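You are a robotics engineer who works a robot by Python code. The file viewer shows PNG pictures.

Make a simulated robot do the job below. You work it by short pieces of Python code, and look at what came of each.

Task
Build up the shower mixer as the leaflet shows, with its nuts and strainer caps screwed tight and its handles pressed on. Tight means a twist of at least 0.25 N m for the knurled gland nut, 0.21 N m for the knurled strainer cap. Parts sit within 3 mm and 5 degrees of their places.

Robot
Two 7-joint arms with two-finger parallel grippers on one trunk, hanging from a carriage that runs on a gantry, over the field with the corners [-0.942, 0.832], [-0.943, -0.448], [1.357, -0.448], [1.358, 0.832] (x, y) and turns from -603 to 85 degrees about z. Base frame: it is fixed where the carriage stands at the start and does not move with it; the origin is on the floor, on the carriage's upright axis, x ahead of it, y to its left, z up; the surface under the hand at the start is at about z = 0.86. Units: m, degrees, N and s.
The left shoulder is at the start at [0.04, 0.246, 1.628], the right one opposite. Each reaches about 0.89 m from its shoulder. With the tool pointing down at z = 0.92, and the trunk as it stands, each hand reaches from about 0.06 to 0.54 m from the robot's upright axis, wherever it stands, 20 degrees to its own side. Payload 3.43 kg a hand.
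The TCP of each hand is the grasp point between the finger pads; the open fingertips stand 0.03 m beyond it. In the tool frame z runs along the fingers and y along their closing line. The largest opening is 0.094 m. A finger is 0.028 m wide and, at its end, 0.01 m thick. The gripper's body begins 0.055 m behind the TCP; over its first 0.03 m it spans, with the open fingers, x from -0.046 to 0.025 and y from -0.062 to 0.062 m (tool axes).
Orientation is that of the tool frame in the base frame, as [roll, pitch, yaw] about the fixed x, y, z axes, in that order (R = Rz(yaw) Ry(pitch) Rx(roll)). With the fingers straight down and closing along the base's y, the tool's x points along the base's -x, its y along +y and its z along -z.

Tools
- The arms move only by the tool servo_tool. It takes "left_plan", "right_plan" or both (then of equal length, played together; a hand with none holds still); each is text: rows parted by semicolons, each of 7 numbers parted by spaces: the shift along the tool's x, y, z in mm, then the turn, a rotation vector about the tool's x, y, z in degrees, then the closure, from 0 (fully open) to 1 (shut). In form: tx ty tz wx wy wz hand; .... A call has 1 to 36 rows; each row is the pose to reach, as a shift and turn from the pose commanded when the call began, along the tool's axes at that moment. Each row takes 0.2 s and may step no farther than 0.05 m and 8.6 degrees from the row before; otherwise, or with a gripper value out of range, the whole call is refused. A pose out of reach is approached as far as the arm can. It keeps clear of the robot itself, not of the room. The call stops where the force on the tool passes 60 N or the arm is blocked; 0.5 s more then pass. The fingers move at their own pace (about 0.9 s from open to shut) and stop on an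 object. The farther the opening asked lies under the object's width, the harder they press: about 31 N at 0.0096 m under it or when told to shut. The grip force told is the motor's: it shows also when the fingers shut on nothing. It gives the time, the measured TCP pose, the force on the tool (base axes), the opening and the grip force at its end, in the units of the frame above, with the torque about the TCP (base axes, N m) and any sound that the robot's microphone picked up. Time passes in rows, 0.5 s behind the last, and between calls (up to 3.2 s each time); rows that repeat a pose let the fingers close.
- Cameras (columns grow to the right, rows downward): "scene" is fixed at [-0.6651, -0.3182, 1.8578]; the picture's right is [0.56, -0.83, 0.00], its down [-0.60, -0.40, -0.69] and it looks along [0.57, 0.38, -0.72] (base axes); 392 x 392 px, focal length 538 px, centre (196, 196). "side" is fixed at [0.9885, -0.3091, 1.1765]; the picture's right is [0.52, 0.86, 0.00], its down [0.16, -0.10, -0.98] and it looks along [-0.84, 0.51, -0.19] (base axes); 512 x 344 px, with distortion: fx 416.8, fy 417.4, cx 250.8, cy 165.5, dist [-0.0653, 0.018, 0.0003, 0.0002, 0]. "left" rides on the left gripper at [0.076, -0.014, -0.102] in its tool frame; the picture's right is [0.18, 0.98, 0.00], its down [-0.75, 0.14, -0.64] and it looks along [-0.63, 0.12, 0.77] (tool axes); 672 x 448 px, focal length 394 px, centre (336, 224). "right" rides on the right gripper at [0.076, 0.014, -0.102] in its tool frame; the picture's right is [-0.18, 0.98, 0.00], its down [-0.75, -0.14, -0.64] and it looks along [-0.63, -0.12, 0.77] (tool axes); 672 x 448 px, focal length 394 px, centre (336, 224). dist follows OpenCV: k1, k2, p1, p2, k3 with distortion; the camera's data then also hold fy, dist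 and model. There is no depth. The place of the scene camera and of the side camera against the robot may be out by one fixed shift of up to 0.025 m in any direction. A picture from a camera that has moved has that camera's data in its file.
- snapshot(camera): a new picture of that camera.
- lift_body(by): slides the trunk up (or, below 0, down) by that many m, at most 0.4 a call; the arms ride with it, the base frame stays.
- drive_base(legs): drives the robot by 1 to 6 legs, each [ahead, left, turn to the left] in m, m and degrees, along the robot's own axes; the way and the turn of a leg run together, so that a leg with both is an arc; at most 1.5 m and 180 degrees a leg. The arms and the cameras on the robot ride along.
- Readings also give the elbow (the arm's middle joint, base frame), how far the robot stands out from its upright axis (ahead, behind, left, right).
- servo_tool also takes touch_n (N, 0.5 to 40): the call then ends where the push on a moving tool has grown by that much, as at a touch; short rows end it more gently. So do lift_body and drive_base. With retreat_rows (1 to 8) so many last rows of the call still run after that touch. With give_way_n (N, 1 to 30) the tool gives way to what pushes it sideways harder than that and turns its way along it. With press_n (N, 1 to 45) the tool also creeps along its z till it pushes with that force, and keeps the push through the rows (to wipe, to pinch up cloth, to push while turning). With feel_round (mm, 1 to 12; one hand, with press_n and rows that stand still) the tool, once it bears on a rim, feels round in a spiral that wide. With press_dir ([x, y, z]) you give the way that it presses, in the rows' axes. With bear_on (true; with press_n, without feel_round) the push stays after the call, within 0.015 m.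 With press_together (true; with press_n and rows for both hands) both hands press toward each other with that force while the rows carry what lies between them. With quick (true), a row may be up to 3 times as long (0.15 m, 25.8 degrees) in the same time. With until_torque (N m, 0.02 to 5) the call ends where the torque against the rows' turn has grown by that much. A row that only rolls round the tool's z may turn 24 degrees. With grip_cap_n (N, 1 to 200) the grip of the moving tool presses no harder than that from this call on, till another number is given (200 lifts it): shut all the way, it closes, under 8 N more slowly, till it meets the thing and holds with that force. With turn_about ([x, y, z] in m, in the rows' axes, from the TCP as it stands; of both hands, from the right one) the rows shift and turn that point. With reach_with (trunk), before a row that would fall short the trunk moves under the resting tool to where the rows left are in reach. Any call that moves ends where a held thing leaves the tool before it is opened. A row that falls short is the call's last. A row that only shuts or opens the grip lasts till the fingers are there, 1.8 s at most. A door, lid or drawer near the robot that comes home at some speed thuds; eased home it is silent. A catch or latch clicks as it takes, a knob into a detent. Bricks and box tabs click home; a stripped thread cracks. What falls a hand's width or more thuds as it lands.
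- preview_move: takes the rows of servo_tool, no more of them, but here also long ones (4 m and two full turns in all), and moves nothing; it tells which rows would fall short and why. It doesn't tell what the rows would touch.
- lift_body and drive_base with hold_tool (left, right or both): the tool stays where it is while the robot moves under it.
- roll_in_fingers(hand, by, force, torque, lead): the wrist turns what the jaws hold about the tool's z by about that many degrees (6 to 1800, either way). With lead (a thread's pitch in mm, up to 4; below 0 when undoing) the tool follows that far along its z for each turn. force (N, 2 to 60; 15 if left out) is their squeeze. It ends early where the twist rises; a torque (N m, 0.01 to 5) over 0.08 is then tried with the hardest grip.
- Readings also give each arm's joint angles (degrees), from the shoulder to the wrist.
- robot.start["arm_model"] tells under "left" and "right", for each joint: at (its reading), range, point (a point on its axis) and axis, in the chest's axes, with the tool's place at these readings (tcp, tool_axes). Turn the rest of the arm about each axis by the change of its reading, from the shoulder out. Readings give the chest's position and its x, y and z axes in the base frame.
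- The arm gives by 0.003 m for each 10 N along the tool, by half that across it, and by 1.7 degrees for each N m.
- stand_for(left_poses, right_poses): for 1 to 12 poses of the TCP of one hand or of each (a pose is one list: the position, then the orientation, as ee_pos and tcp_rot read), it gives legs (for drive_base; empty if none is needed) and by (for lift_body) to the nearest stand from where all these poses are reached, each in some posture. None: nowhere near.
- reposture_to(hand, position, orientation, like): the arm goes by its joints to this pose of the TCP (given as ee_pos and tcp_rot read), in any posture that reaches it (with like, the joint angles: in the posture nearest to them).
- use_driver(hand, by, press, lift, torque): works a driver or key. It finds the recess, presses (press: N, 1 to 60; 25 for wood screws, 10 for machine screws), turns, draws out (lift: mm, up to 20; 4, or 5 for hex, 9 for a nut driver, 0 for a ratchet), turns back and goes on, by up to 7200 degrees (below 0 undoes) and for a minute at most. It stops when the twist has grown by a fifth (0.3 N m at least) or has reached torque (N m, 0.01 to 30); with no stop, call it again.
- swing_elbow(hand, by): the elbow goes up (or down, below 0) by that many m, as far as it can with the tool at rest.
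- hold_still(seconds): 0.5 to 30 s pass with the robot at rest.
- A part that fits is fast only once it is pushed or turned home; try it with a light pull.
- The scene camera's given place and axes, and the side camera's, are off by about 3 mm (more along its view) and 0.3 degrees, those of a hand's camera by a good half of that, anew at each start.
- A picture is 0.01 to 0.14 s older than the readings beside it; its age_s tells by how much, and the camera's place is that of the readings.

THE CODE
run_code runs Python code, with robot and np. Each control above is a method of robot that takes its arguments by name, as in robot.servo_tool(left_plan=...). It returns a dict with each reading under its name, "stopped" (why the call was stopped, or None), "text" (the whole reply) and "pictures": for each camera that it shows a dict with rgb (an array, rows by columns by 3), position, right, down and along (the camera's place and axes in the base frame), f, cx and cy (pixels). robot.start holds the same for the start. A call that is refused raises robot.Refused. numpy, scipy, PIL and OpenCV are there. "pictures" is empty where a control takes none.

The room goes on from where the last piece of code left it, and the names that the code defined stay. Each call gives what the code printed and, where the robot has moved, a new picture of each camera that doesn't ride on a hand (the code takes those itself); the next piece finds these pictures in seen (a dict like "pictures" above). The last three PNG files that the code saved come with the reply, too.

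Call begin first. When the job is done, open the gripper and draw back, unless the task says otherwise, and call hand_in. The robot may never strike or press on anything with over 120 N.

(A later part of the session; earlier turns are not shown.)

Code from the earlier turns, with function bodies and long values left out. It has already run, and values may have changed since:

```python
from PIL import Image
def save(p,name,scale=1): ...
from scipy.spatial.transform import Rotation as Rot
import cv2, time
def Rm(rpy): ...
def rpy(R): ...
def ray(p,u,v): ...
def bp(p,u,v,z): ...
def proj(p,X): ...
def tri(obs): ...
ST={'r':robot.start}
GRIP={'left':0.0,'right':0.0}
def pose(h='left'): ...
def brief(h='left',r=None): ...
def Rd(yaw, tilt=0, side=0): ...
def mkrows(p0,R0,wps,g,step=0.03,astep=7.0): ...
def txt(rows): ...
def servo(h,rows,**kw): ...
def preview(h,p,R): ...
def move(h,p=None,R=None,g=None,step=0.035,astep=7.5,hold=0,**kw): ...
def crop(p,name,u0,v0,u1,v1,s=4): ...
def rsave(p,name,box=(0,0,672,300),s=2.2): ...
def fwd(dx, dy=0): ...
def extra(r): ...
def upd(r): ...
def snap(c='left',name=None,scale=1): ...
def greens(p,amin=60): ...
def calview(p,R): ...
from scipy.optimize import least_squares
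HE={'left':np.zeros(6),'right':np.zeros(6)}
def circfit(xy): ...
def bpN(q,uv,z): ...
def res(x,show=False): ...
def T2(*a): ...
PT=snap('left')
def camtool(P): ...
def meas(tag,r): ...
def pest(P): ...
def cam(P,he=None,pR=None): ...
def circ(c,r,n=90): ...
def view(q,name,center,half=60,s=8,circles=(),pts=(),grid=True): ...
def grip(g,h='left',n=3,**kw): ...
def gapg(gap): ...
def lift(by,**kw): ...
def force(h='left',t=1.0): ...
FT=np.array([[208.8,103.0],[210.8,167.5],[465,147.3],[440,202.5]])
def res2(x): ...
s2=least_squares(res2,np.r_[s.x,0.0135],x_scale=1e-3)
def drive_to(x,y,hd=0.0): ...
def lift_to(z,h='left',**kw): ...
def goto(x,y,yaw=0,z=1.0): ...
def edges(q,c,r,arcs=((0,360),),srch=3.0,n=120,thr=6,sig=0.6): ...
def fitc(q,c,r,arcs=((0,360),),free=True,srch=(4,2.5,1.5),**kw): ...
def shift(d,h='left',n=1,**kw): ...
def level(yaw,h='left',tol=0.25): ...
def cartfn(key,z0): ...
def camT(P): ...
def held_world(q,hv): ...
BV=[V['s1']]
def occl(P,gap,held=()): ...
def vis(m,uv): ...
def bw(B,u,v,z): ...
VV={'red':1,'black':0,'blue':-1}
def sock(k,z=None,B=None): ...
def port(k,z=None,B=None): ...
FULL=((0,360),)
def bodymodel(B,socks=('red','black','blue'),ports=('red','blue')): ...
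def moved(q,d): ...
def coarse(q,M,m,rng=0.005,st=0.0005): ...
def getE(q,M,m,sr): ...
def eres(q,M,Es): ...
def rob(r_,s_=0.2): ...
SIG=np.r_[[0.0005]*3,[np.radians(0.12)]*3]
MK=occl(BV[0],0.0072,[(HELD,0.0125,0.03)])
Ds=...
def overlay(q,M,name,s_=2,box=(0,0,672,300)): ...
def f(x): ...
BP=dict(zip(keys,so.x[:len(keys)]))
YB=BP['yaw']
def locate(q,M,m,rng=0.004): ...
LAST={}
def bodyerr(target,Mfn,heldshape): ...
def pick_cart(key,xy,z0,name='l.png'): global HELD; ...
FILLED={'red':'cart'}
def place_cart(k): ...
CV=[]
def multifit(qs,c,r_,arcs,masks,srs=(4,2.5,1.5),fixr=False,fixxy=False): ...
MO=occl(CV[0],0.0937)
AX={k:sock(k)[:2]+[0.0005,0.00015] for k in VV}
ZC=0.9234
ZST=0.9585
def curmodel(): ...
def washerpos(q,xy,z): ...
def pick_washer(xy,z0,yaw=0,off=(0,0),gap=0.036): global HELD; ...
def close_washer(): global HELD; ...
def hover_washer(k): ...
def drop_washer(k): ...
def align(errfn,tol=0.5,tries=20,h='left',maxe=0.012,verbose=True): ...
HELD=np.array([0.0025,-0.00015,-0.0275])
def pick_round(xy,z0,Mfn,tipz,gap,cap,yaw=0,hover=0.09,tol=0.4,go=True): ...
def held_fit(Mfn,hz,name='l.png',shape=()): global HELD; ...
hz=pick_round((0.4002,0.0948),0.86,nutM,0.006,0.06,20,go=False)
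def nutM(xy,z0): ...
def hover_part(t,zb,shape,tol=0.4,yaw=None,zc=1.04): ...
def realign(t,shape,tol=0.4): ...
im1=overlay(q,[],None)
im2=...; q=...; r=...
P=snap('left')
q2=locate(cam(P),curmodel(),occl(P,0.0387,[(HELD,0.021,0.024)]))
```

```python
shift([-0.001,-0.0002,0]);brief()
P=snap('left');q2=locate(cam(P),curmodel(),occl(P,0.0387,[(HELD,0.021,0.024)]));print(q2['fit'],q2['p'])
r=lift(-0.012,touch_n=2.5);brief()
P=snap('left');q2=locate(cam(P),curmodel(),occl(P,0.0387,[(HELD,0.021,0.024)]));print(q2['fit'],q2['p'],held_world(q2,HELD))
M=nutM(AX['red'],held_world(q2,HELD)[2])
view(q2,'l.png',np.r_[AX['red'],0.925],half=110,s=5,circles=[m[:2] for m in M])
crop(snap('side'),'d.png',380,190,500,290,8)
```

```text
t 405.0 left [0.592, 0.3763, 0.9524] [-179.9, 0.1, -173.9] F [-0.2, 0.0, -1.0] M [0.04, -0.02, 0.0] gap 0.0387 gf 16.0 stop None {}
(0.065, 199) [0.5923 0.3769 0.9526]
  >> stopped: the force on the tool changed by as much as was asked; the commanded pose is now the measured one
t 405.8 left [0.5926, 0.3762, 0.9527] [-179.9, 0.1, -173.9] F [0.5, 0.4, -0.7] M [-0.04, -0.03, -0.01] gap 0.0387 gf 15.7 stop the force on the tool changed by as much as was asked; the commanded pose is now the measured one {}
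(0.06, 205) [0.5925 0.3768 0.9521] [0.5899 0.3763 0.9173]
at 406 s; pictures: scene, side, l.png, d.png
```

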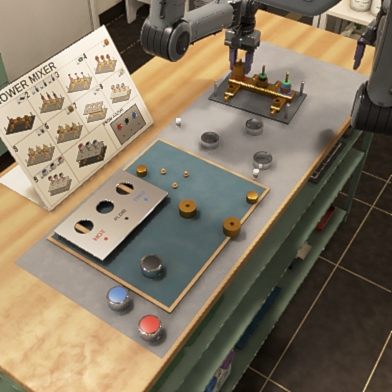

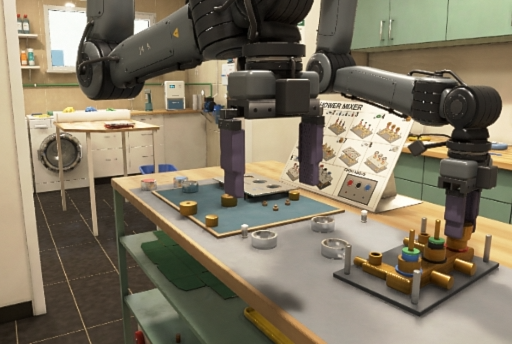

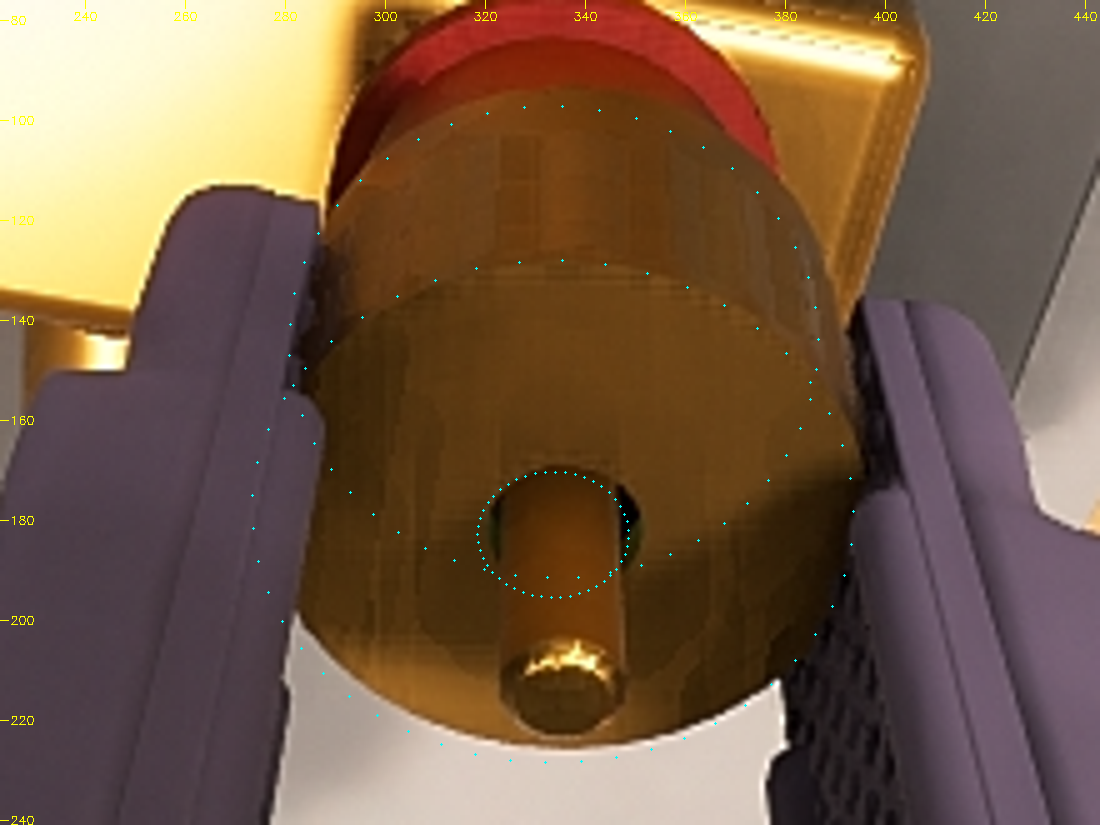

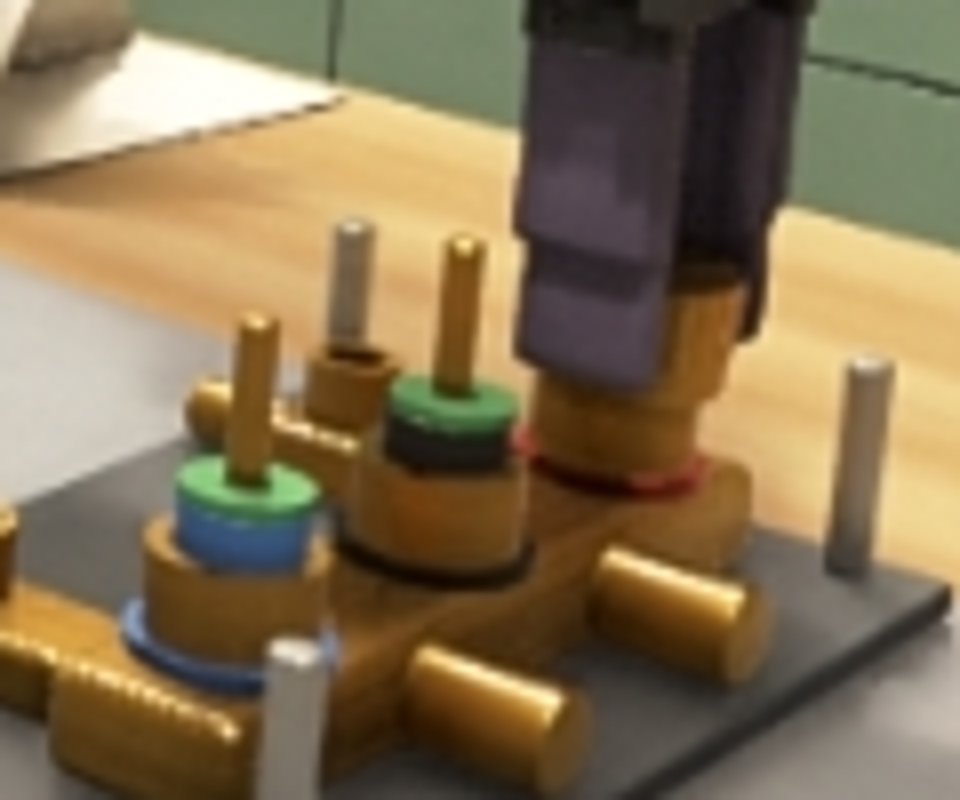

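```python
grip(gapg(0.056));brief()
P=snap('left');q2=locate(cam(P),curmodel(),occl(P,0.056,[(HELD,0.021,0.024)]));print(q2['fit'],q2['p'])
def fitnut(q2,xy,z,gap=0.056,Mfn=None):
    Mfn=Mfn or nutM
    best=None
    for dz in (-0.006,-0.003,0,0.003):
        M=Mfn(xy,z+dz);m=occl(q2,gap);d=np.r_[coarse(q2,M,m,0.003),0,0,0]
        for sr in(2.5,1.5):
            Es=getE(moved(q2,d),M,m,sr)
            d=least_squares(lambda d:np.r_[rob(eres(moved(q2,d),M,Es)),d/np.r_[0.001,0.001,0.01,1e-5,1e-5,1e-5]],d,x_scale=1e-3,max_nfev=20).x
        e=eres(moved(q2,d),M,Es);sc=(abs(e)<0.15).sum()
        if best is None or sc>best[0]: best=(sc,np.r_[xy,z+dz]-d[:3],len(e))
    return best
b=fitnut(q2,AX['red'],0.913);print(b,AX['red'])
view(q2,'l.png',np.r_[AX['red'],0.925],half=110,s=5,circles=[m[:2] for m in nutM(b[1][:2],b[1][2])])
crop(snap('side'),'d.png',380,190,500,290,8)
```

```text
t 406.9 left [0.5926, 0.3762, 0.9527] [-179.9, 0.1, -173.9] F [-0.1, 0.7, 0.5] M [0.0, 0.02, 0.01] gap 0.057 gf 0.1 stop None {}
(0.08, 205) [0.5925 0.3767 0.9522]
(np.int64(158), array([0.5895, 0.3753, 0.9127]), 202) [0.5915 0.3758]
at 407 s; pictures: scene, side, l.png, d.png
```

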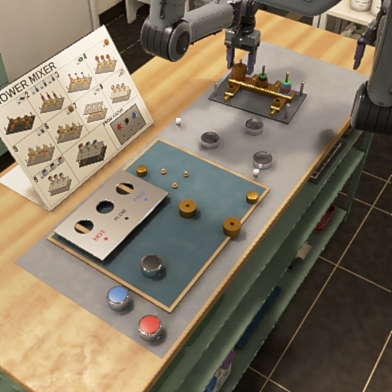

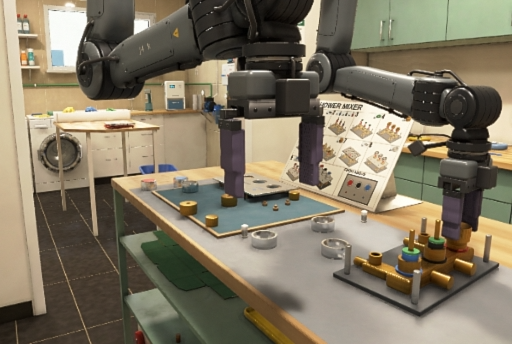

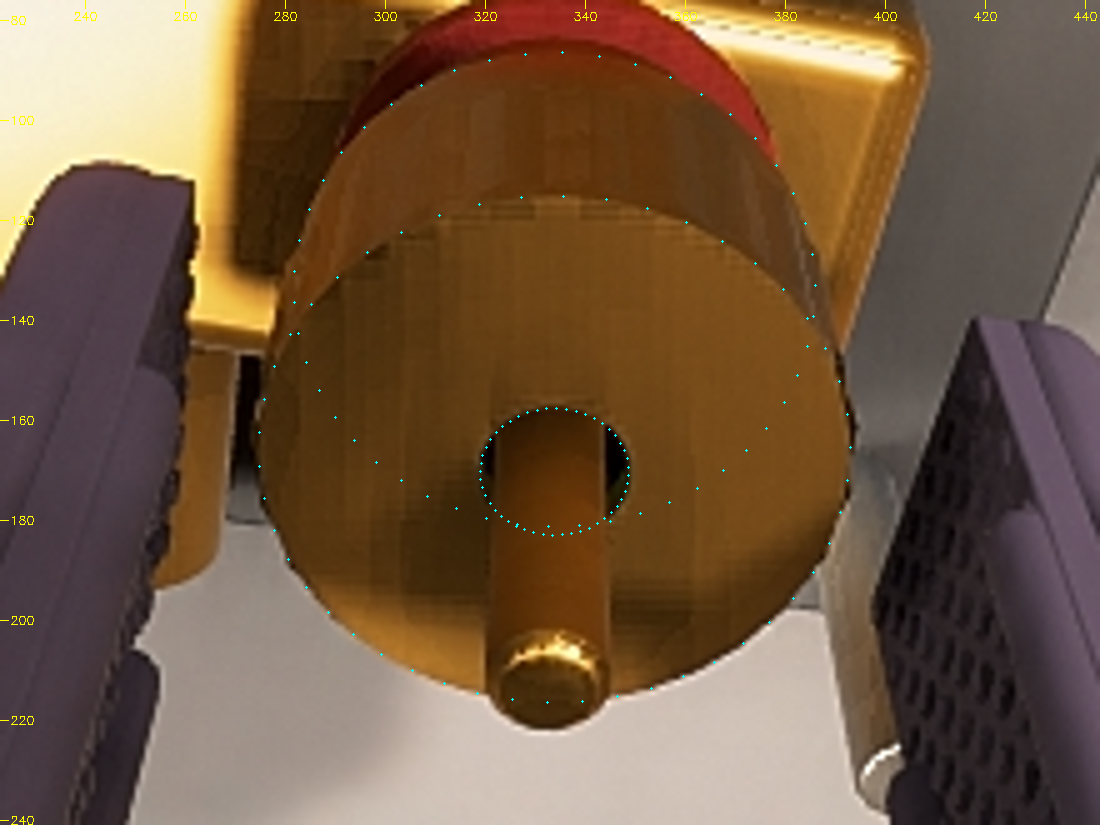

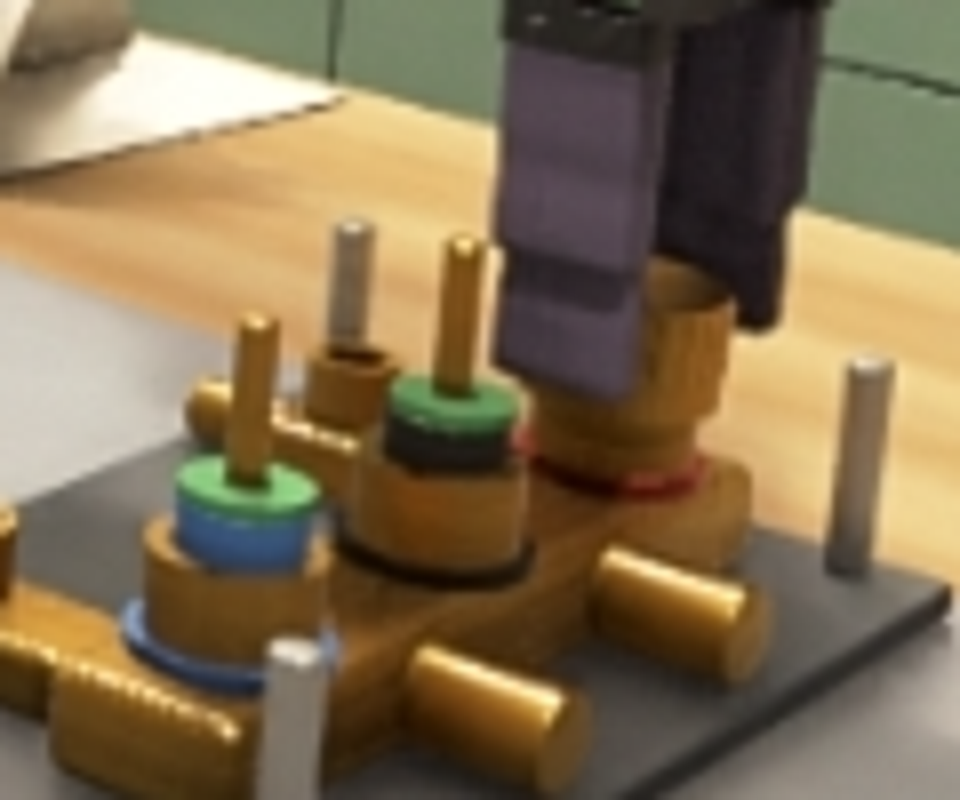

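```python
def curmodel():
    M=bodymodel(BP,socks=[],ports=[k for k in('red','blue') if 'p'+k not in FILLED])
    for k in VV:
        v=FILLED[k]
        M.append((sock(k,0.8918),0.0197,((-75,75),) if v!='nut' else ((-45,45),)))
        if v in('cart','washer'): M.append((sock(k),BP['ro'],((-85,85),)))
        if v=='washer': M.append((np.r_[AX[k],ZC+0.003],0.0122,((-150,150),)))
    return M
FILLED['red']='nut'
def nutpose(k,qs,z0=0.935):
    ms=[occl(q,ST['r']['left_finger_gap']) for q in qs]
    b=fitnut(qs[0],AX[k],z0-0.024,ST['r']['left_finger_gap'])[1]
    # slide along the first ray to the best agreement with the other views
    o=qs[0]['position'];c=b+[0,0,0.024];best=None
    for z in np.arange(z0-0.008,z0+0.005,0.001):
        X=o+(c-o)*(z-o[2])/(c[2]-o[2]);sc=0
        for q,m in zip(qs[1:],ms[1:]):
            M=nutM(X[:2],z-0.024);e=eres(q,M,getE(q,M,m,2));sc+=(abs(e)<0.3).sum()
        if best is None or sc>best[0]: best=(sc,X)
    return multifit(qs,best[1],0.0206,FULL,ms,srs=(2,1.5))
lift(0.05)
qs=[]
for p,yw in [((0.580,0.355),YB),((0.595,0.345),YB+80),((0.585,0.385),YB-60)]:
    move('left',[p[0],p[1],1.005],Rd(yw),hold=1);P=snap('left');q2=locate(cam(P),curmodel(),occl(P,0.057));qs.append(q2);print(q2['fit'],q2['d'][:3]*1000)
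x,n=nutpose('red',qs);print(x,n,AX['red'])
Image.fromarray(np.vstack([overlay(q,nutM(x[:2],x[2]-0.024),None) for q in qs[:2]])).save('l.png')
```

```text
(0.121, 318) [ 0.4321 -0.191   0.4552]
(0.174, 88) [ 1.4762 -1.4547 -0.1106]
(0.243, 237) [0.4862 0.8116 0.3769]
[0.5908 0.3756 0.9343 0.021 ] 394 [0.5915 0.3758]
at 416 s; pictures: scene, side, l.png
```

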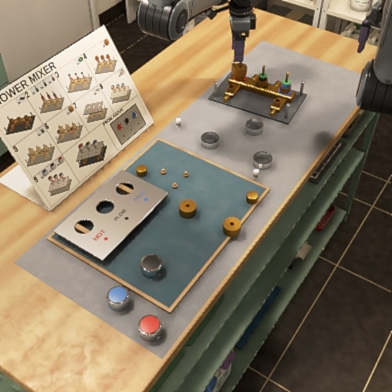

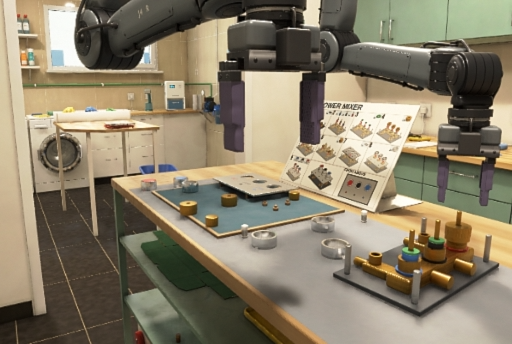

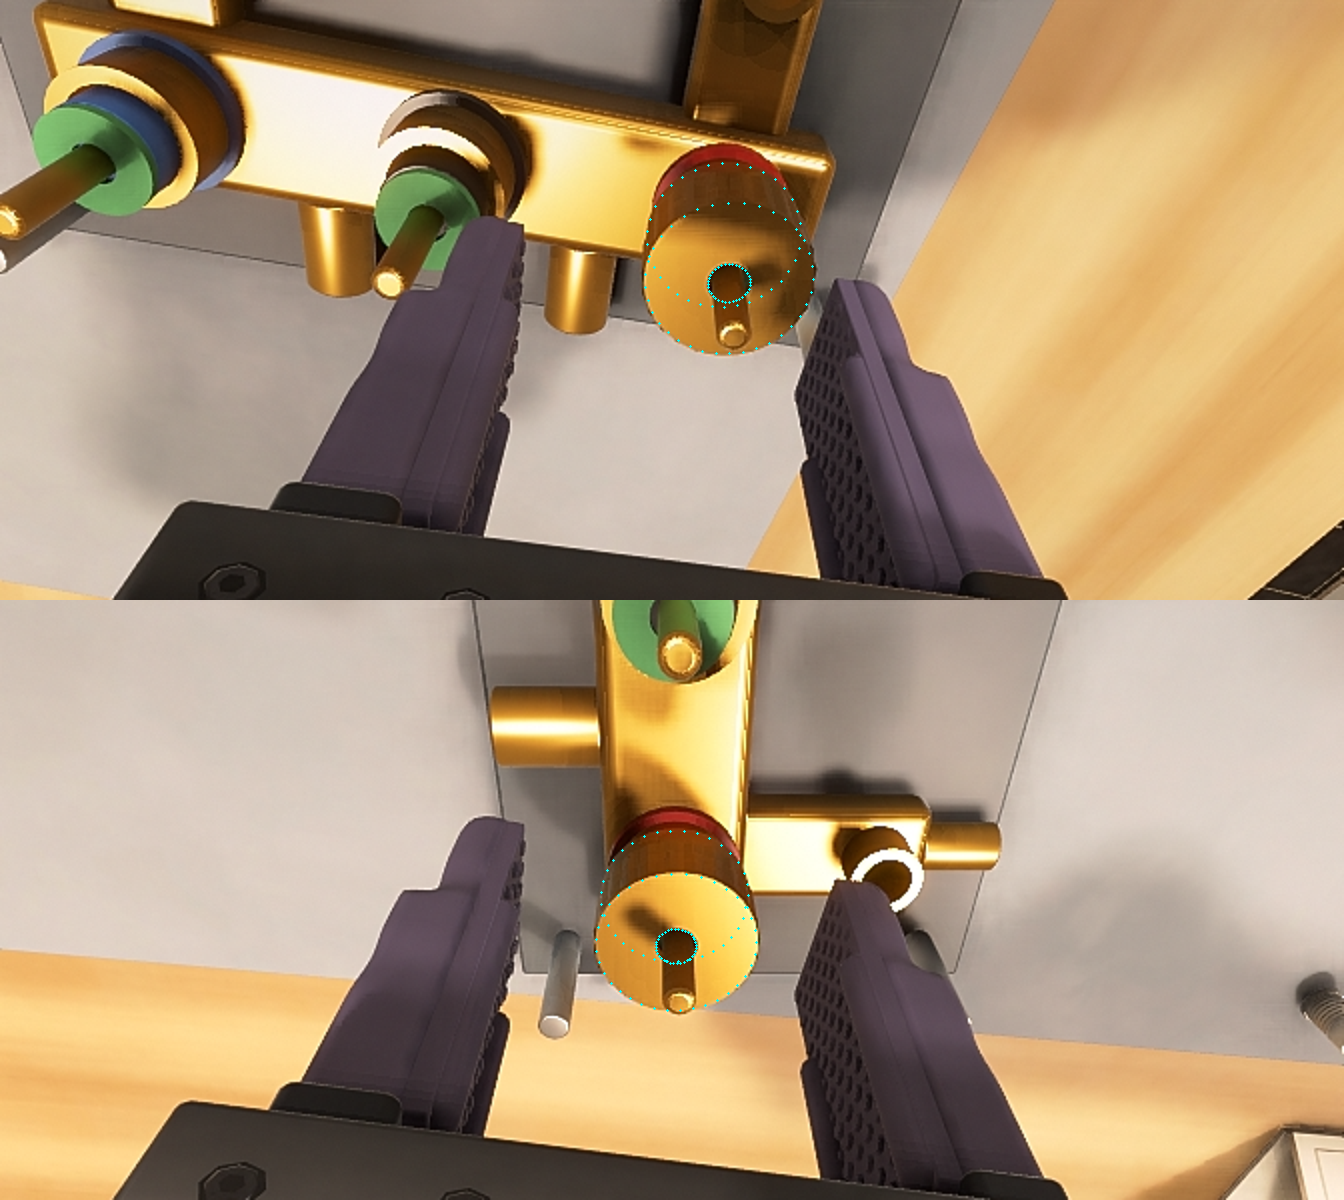

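```python
def center_on(Mfn,xy,zb,yaw,ztcp,gap,tol=0.35,zh=None):
    if zh is not None: move('left',[xy[0],xy[1],zh],Rd(yaw),hold=1)
    level(yaw,tol=0.2)
    if abs(GRIP['left']-gapg(gap))>0.02: grip(gapg(gap))
    r=lift(ztcp-pose()[0][2],touch_n=4)
    if r['stopped']: raise RuntimeError('touch')
    def f(q):
        q2=locate(q,Mfn(xy,zb),occl(q,gap));LAST['q']=q2;return np.array(xy)-q2['p'][:2]
    q,e=align(f,tol,maxe=0.005);print(LAST['q']['fit'],LAST['q']['p']);return LAST['q']
def twist(deg,step=8,**kw):
    n=int(np.ceil(abs(deg)/step));rows=[[0,0,0,0,0,deg*(i+1)/n,GRIP['left']] for i in range(n)]
    y0=pose()[1];r=servo('left',rows,**kw);brief()
    return r
move('left',[0.591,0.3757,1.005],Rd(YB),hold=1)
q2=center_on(nutM,sock('red')[:2],0.9103,YB+80,0.946,0.056,zh=1.005)
view(q2,'l.png',sock('red',0.925),half=110,s=5,circles=[m[:2] for m in nutM(sock('red')[:2],0.9103)])
r=grip(1.0,n=2,grip_cap_n=20);brief();print(force(),r['left_joint angles']);print([l for l in r['text'].split('\n') if 'allow' in l])
r=twist(90,press_n=4,until_torque=0.15);print(pest(snap('left'))[0]);print(r['text'])
```

```text
align [[-3.4, -2.3], [1.4, -0.1], [0.2, -0.8], [-0.6, 0.8], [0.3, 1.3], [-0.1, 0.9], [-0.9, 0.5], [-0.3, -0.4], [1.2, -0.7], [1.0, -0.6], [0.4, 0.3]]
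(0.082, 198) [0.5906 0.3754 0.944 ]
t 434.2 left [0.5912, 0.3753, 0.9455] [179.8, -0.3, -94.1] F [0.2, 0.1, 0.8] M [0.01, -0.02, 0.01] gap 0.0401 gf 18.0 stop None {}
(array([-0.5,  0.4,  0.1]), array([ 0.01, -0.02,  0.01])) [-15.7, -0.9, -5.8, 101.4, 28.7, -85.5, 62.2]
["left joints allow a turn about the tool's z of: [360.0, -100.0]"]
t 438.0 left [0.5914, 0.3749, 0.9451] [179.8, -0.4, 176.2] F [0.4, 0.0, 3.0] M [0.04, 0.02, 0.06] gap 0.0401 gf 17.8 stop None {}
[0.5911 0.3759 0.9447]
time: 438.0
left_ee_pos: [0.5914, 0.3749, 0.9451]
left_tcp_rot: [179.8, -0.4, 176.2]
left_wrist_force: [0.4, 0.0, 3.0]
left_moment: [0.04, 0.02, 0.06]
left_finger_gap: 0.0401
left_gripper_force: 17.8
left_joint angles: [-16.7, 1.1, 0.6, 102.2, -13.3, -85.7, 8.7]
left_elbow: [0.2346, 0.3896, 1.1957]
right_ee_pos: [0.5954, -0.0217, 1.0761]
right_tcp_rot: [179.8, 0.1, -179.9]
right_wrist_force: [-0.4, -0.2, 0.4]
right_moment: [-0.02, -0.04, 0.0]
right_finger_gap: 0.0941
right_gripper_force: 0.1
right_joint angles: [-13.7, 2.9, -15.3, 120.7, -2.3, -106.5, 18.1]
right_elbow: [0.2527, -0.1231, 1.191]
left joints allow a turn about the tool's z of: [280.0, -190.0]
trunk travel left (down, up): [-0.681, 0.1]
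robot x, y, heading: [0.2672, 0.1356, 0.3]
stands out: [0.379, 0.094, 0.306, 0.317]
chest position: [0.2629, 0.1349, 1.5274]
chest axes: [[1.0, 0.0074, 0.0001], [-0.0074, 1.0, 0.0001], [-0.0001, -0.0001, 1.0]]
at 438 s; pictures: scene, side, l.png
```

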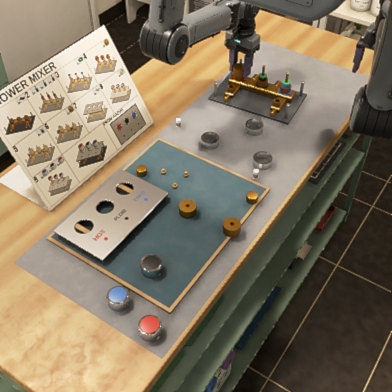

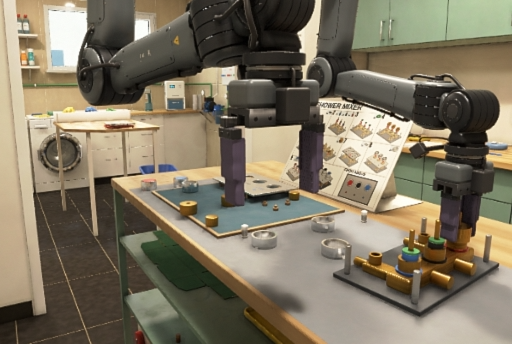

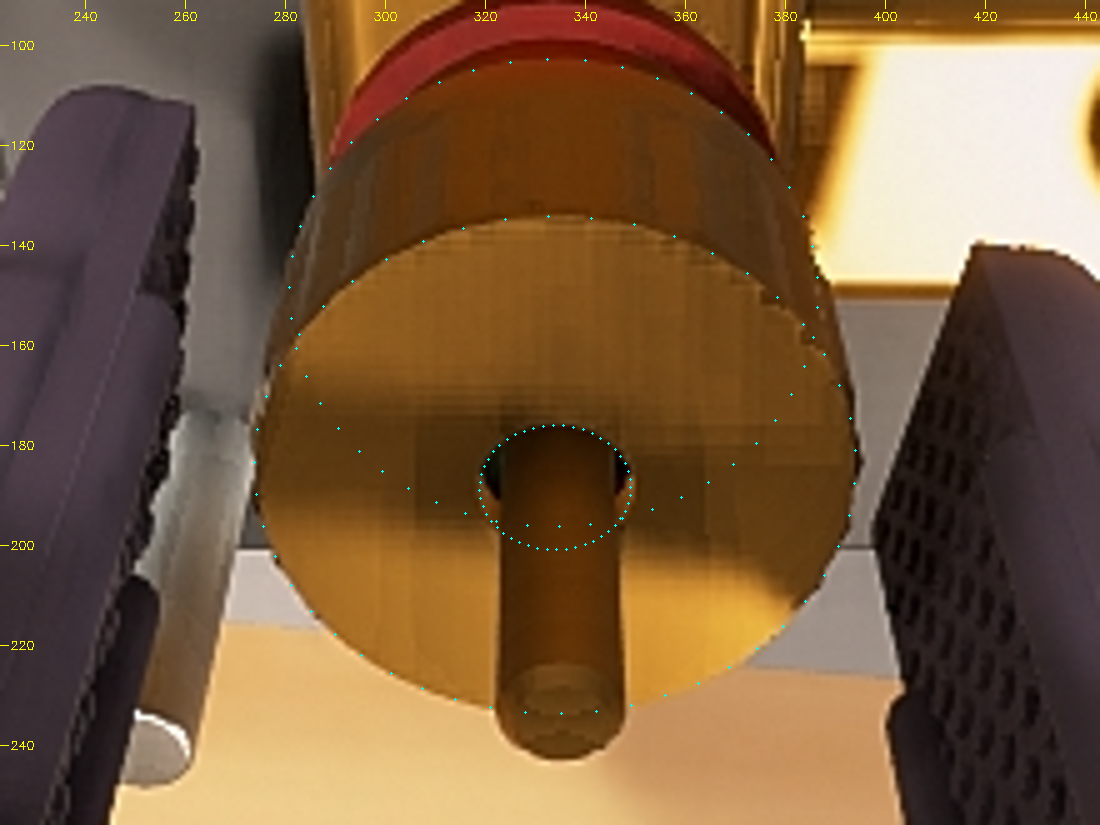

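```python
P0=snap('left')
for i in range(3):
    r=twist(80,press_n=4,until_torque=0.15);print(pest(snap('left'))[0],[l for l in r['text'].split('\n') if 'left joints allow' in l])
    if r['stopped']: break
print(force())
overlay(cam(snap('left')),[],'l.png');crop(snap('side'),'d.png',380,190,500,290,8)
```

```text
t 440.4 left [0.5897, 0.3744, 0.9455] [-179.8, -0.1, 96.1] F [-0.2, -1.7, 3.2] M [-0.03, 0.03, 0.05] gap 0.0401 gf 18.4 stop None {}
[0.5901 0.375  0.9453] ["left joints allow a turn about the tool's z of: [200.0, -270.0]"]
t 442.8 left [0.5895, 0.3746, 0.9451] [-179.6, 0.2, 16.1] F [-0.7, -0.7, 4.3] M [-0.01, 0.01, 0.06] gap 0.04 gf 17.8 stop None {}
[0.5892 0.3751 0.9446] ["left joints allow a turn about the tool's z of: [120.0, -350.0]"]
t 445.4 left [0.5884, 0.3758, 0.9438] [180.0, 0.0, -64.1] F [0.4, -0.4, 3.9] M [0.03, -0.04, 0.04] gap 0.04 gf 18.1 stop None {}
[0.5886 0.3759 0.9434] ["left joints allow a turn about the tool's z of: [40.0, -360.0]"]
(array([-0.7, -1.7,  3.3]), array([0.  , 0.01, 0.03]))
at 446 s; pictures: scene, side, l.png, d.png
```

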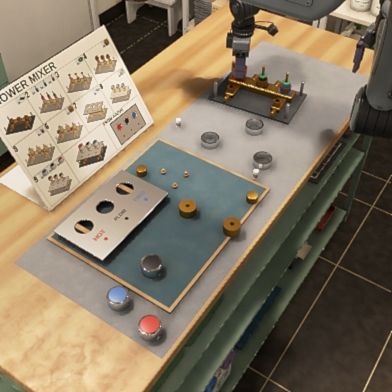

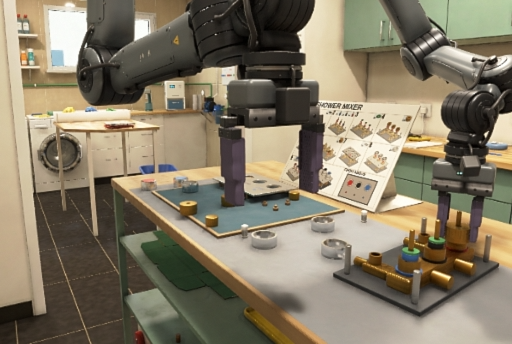

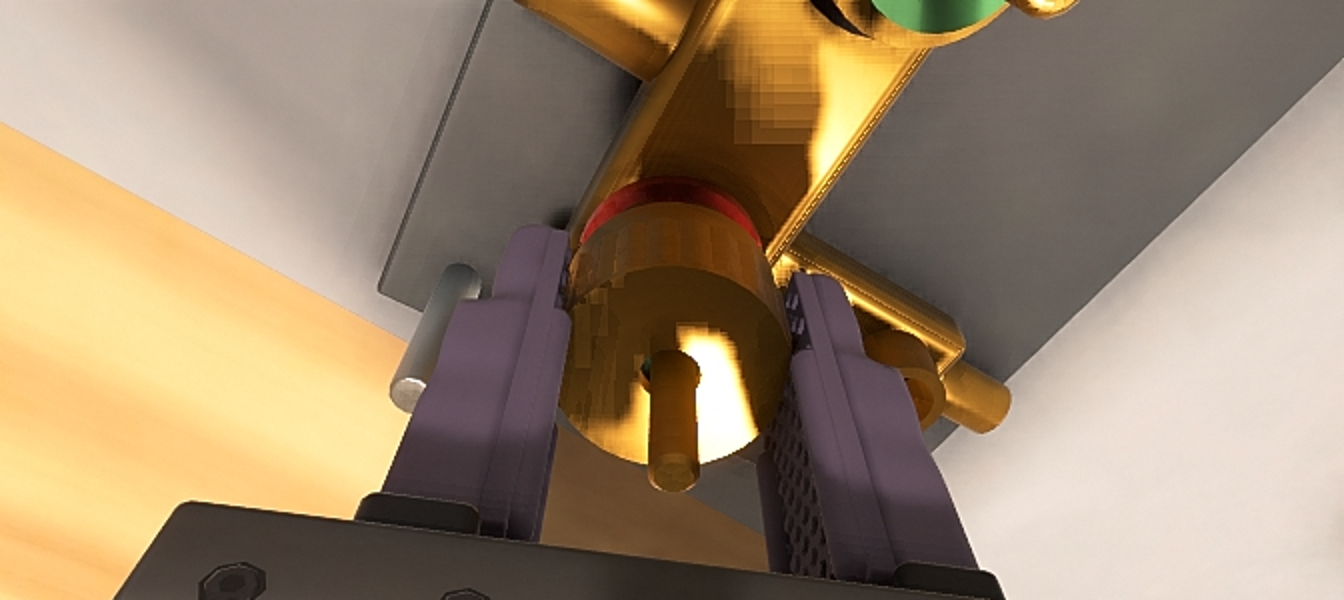

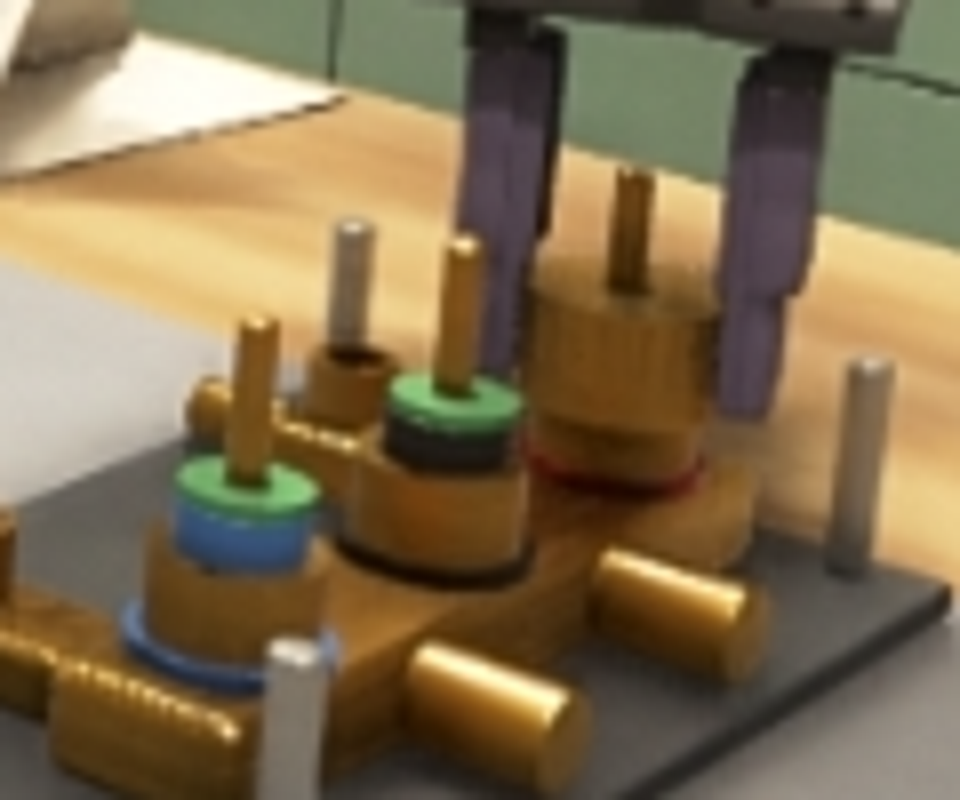

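```python
def yaw_now(h='left'):
    R=pose(h)[1];return np.degrees(np.arctan2(-R[1,0],-R[0,0]))
def allow():
    import re
    for l in ST['r']['text'].split('\n'):
        if 'left joints allow' in l: return eval(l.split(':')[1])
grip(gapg(0.052));brief()
twist(-165,step=15);twist(-165,step=15);print(yaw_now(),allow(),ST['r']['left_joint angles'])
q2=center_on(nutM,sock('red')[:2],0.9085,YB+80,0.9445,0.052,tol=0.5)
r=grip(1.0,n=2,grip_cap_n=20);brief()
tot=0
for i in range(3):
    y0=yaw_now();r=twist(80,press_n=4,until_torque=0.12);tot+=(y0-yaw_now())%360;print(tot,pest(snap('left'))[0],allow())
    if r['stopped']: break
print(force())
overlay(cam(snap('left')),[],'l.png');crop(snap('side'),'d.png',380,190,500,290,8)
```

```text
t 447.5 left [0.5891, 0.3754, 0.9431] [-180.0, 0.1, -64.2] F [-0.5, -0.3, -0.4] M [0.03, 0.01, 0.02] gap 0.0522 gf 0.0 stop None {}
t 450.2 left [0.5888, 0.3749, 0.9435] [-179.8, -0.1, 101.4] F [1.0, -0.3, -0.7] M [0.0, 0.02, 0.0] gap 0.0522 gf 0.1 stop None {}
t 452.7 left [0.5904, 0.3749, 0.942] [179.9, -0.2, -93.6] F [0.1, 0.1, -1.1] M [-0.01, 0.03, 0.0] gap 0.0522 gf 0.0 stop None {}
86.40000000000002 [360.0, -100.0] [-15.6, -1.4, -5.7, 100.8, 29.5, -84.7, 61.6]
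align [[-0.3, 1.2], [0.1, 0.1]]
(0.079, 184) [0.5909 0.3756 0.9421]
t 457.6 left [0.5896, 0.3752, 0.9431] [-180.0, -0.1, -94.1] F [-0.5, -0.5, 0.6] M [-0.03, 0.0, -0.02] gap 0.0405 gf 18.0 stop None {}
t 460.0 left [0.5894, 0.3755, 0.9428] [-180.0, -0.2, -173.8] F [-2.4, -1.0, 3.7] M [-0.02, 0.01, 0.04] gap 0.0405 gf 18.1 stop None {}
79.7 [0.5893 0.3755 0.9432] [290.0, -170.0]
t 462.4 left [0.5892, 0.3759, 0.9431] [-179.8, 0.0, 106.3] F [-0.7, -1.3, 6.4] M [-0.12, 0.18, 0.05] gap 0.0401 gf 17.9 stop None {}
159.60000000000002 [0.5889 0.3757 0.9433] [210.0, -250.0]
t 464.7 left [0.5894, 0.3758, 0.9428] [-179.8, 0.2, 26.3] F [-1.7, -0.1, 3.1] M [0.03, 0.0, 0.09] gap 0.0401 gf 17.7 stop None {}
239.60000000000002 [0.5895 0.3761 0.943 ] [130.0, -330.0]
(array([-1.7, -0.7,  4.2]), array([0.2 , 0.12, 0.04]))
at 466 s; pictures: scene, side, l.png, d.png
```

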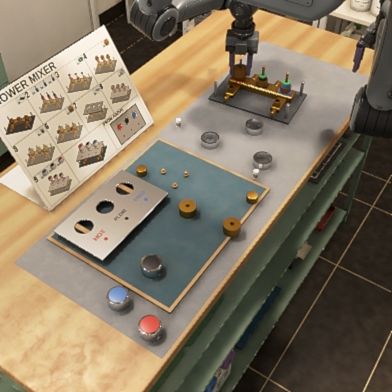

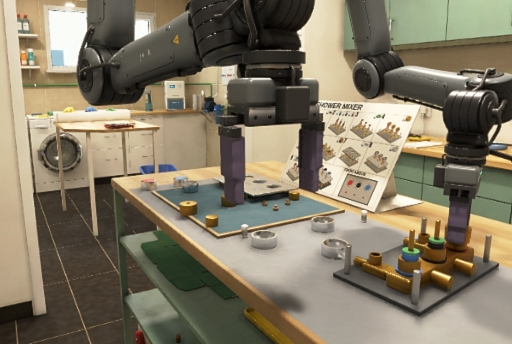

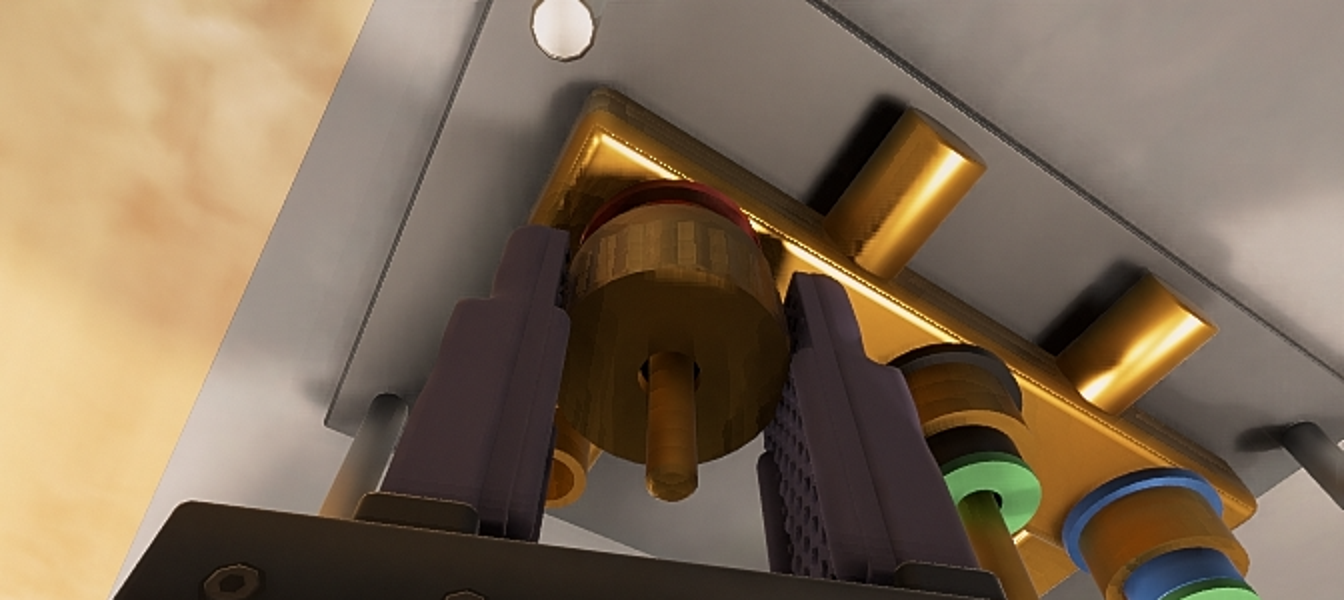

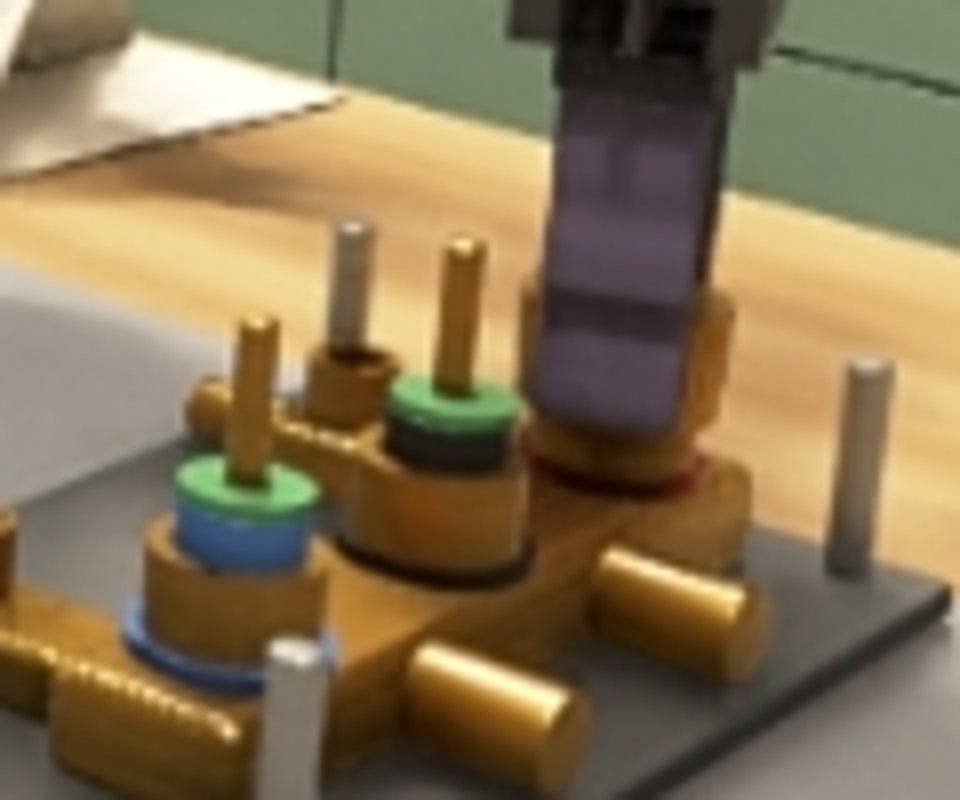

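```python
grip(gapg(0.052));brief()
twist(-160,step=15);print(yaw_now())
def nutcheck(k,z0=0.933,name='l.png',yaws=(0,70,-60)):
    lift_to(1.005);qs=[];c=sock(k)
    for yw in yaws:
        a=np.radians(YB+yw);move('left',[c[0]-0.012*np.cos(a),c[1]-0.012*np.sin(a),1.005],Rd(YB+yw),hold=1);P=snap('left');q2=locate(cam(P),curmodel(),occl(P,ST['r']['left_finger_gap']));qs.append(q2);print(q2['fit'],q2['d'][:3]*1000)
    x,n=nutpose(k,qs,z0);print('nut',x,n,c)
    Image.fromarray(np.hstack([view(q,None,c+[0,0,0.015],half=56,s=4,circles=[m[:2] for m in nutM(x[:2],x[2]-0.024)]) for q in qs])).save(name)
    return x,qs
x,qs=nutcheck('red');crop(snap('side'),'d.png',380,190,500,290,8)
```

```text
t 467.3 left [0.5895, 0.3757, 0.9428] [180.0, 0.2, 26.0] F [-0.3, -0.1, 0.5] M [0.0, -0.04, 0.03] gap 0.0525 gf 0.1 stop None {}
t 470.0 left [0.5898, 0.3759, 0.9414] [-179.7, 0.0, -173.8] F [-0.8, -0.3, -0.6] M [0.04, 0.0, 0.02] gap 0.0525 gf 0.1 stop None {}
6.200000000000003
(0.115, 295) [0.3057 0.1246 0.5307]
(0.169, 130) [ 2.244  -1.1003 -0.339 ]
(0.206, 214) [0.1691 1.7006 0.3521]
nut [0.5909 0.3756 0.9318 0.021 ] 397 [0.591  0.3757 0.9137]
at 479 s; pictures: scene, side, l.png, d.png
```

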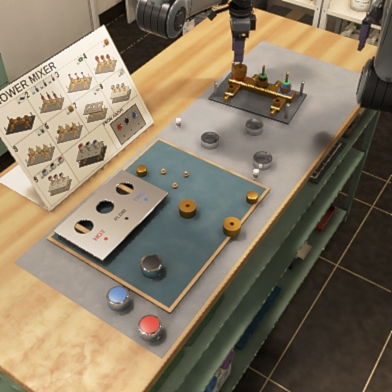

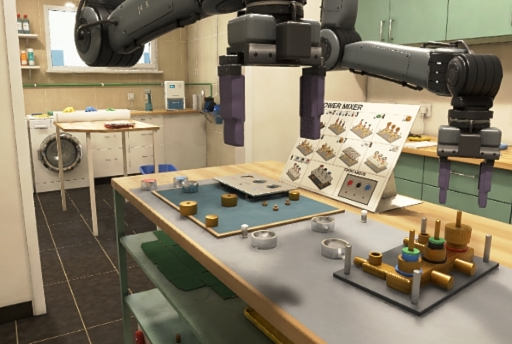

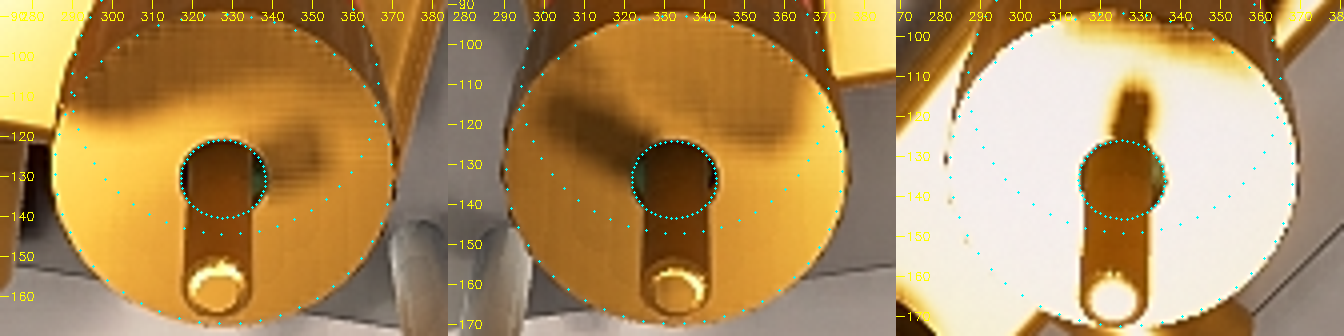

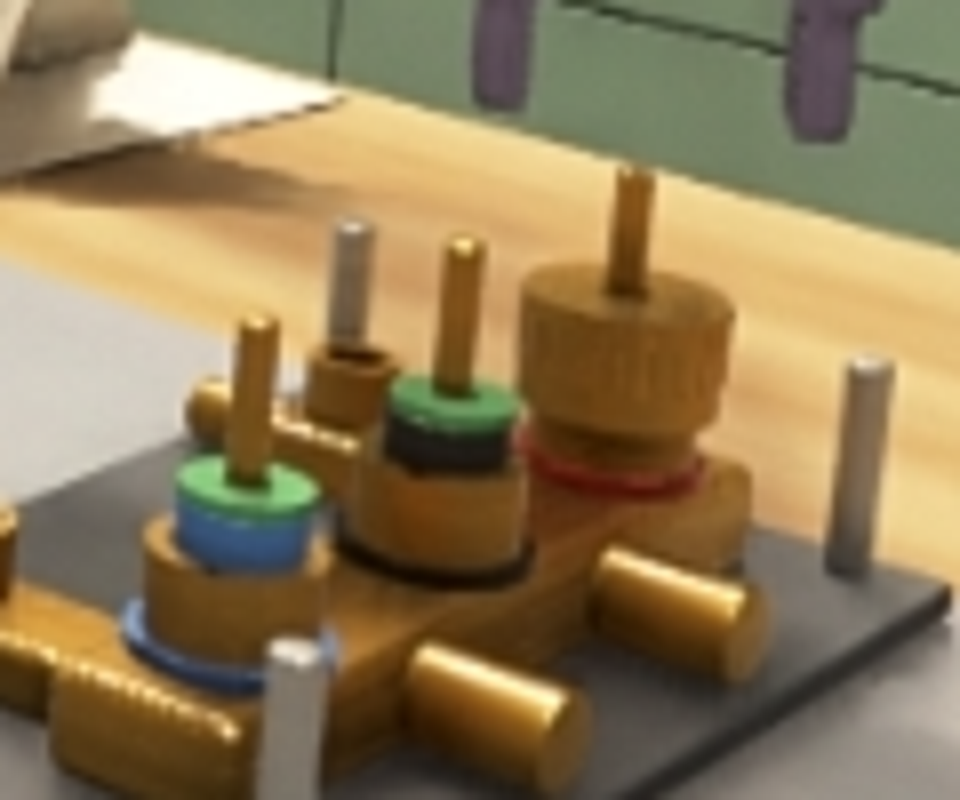

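```python
def rawpose(q):
    d=q['d'];return q['p']-d[:3],Rot.from_rotvec(d[3:]).as_matrix().T@q['R']
BP0=dict(BP);HE0=HE['left'].copy()
def model2(B,kind):
    if kind=='empty': return bodymodel(B)
    M=bodymodel(B,socks=[])
    for k in VV:
        nut=(kind=='nut' and k=='red')
        M.append((sock(k,B['zr'],B),B['rr'],((-45,45),) if nut else ((-75,75),)))
        if nut: M+=[(sock(k,B['zn'],B),B['rn'],FULL),(sock(k,B['zn'],B),B['rh'],((-100,100),))]
        else:
            M.append((sock(k,B=B),B['ro'],((-85,85),)))
            M.append((sock(k,B['zc']+(0.003 if kind=='nut' else 0),B),B['rc'],((-150,150),)))
    return M
B=dict(BP,zr=0.8918,rr=0.0197,zn=0.9318,rn=0.021,rh=0.0052,zc=0.9234,rc=0.0123)
VW=[(P,pest(P),'empty',MK,d) for P,d in zip(BV,Ds)]+[(q,rawpose(q),'cart',MO,q['d']) for q in CV]+[(q,rawpose(q),'nut',occl(q,0.0525),q['d']) for q in qs]
k2=[k for k in B];nb=len(k2)
def unpack(x): return x[:6],x[6:12],dict(zip(k2,x[12:12+nb])),x[12+nb:].reshape(-1,6)
x=np.r_[HE0,s2.x[6:12],[B[k] for k in k2],np.concatenate([v[4] for v in VW])]
for sr in(2.5,1.5):
    he,W,B,D=unpack(x)
    EE2=[getE(moved(cam(P,he,pR),d),model2(B,kind),m,sr) for (P,pR,kind,m,_),d in zip(VW,D)]
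    EE2=[[E[::2] for E in Es] for Es in EE2]
    def f(x):
        he,W,B,D=unpack(x);Ms={kk:model2(B,kk) for kk in('empty','cart','nut')}
        rw=res(np.r_[he,W]);rw[:-6]/=0.55*1.4;rw[-6:]/=0.3
        return np.concatenate([rob(eres(moved(cam(P,he,pR),d),Ms[kind],Es)) for (P,pR,kind,m,_),d,Es in zip(VW,D,EE2)]+[(D/SIG).ravel(),rw,[(W[2]-0.8633)/0.0006,(B['zc']-0.9256)/0.0007]])
    t0=time.time();so2=least_squares(f,x,x_scale='jac',max_nfev=12);x=so2.x;print(time.time()-t0)
he,W,B,D=unpack(x);print(he[:3]*1000,np.degrees(he[3:]),W);print({k:round(float(v),4) for k,v in B.items()});print(D[:,:3]*1000);print(np.std(res(np.r_[he,W])[:-6]))
qq=cam(PT,he,pR=(np.zeros(3),np.eye(3)))
for (u,v) in FT: print(bp(qq,u,v,0.03)*1000)
```

```text
21.30508780479431
20.530218601226807
[-0.0488 -0.3062 -1.7434] [-0.1443  0.1566  0.0414] [0.3101 0.233  0.8632 0.1965 0.2359 0.871 ]
{'x': 0.5974, 'y': 0.3009, 'yaw': 6.1914, 'pitch': 0.0747, 'zs': 0.9162, 'ri': 0.0129, 'ro': 0.017, 'pu': -0.0601, 'zp': 0.9019, 'pi': 0.006, 'po': 0.0089, 'fu': 0.0366, 'nu': -0.0866, 'pv': 0.1144, 'zt': 0.9207, 'rt': 0.0042, 'zr': 0.8942, 'rr': 0.0195, 'zn': 0.9343, 'rn': 0.0209, 'rh': 0.0054, 'zc': 0.9265, 'rc': 0.0123}
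[[-0.2799  0.6114 -0.2039]
 [-0.2862 -0.029  -0.0992]
 [-0.0946 -0.4322 -0.1129]
 [ 0.3416 -0.4651  0.5825]
 [-0.3014  0.7627 -0.2829]
 [ 0.2182  0.283  -0.4025]
 [-0.1468  0.1178 -0.1732]
 [ 0.0218 -0.719   0.4702]
 [-0.2517 -0.0685 -0.1923]
 [-0.142  -0.2132 -0.2453]
 [ 0.2109  0.1203  0.4201]
 [ 0.8682 -0.1133 -0.2474]
 [-0.157   0.1463  0.0489]]
0.5526388206678662
[ 13.4138 -47.8518  30.    ]
[-13.5325 -47.5808  30.    ]
[13.4666 47.9619 30.    ]
[-13.368   47.8493  30.    ]
at 479 s; pictures: none, as the robot has not moved
```

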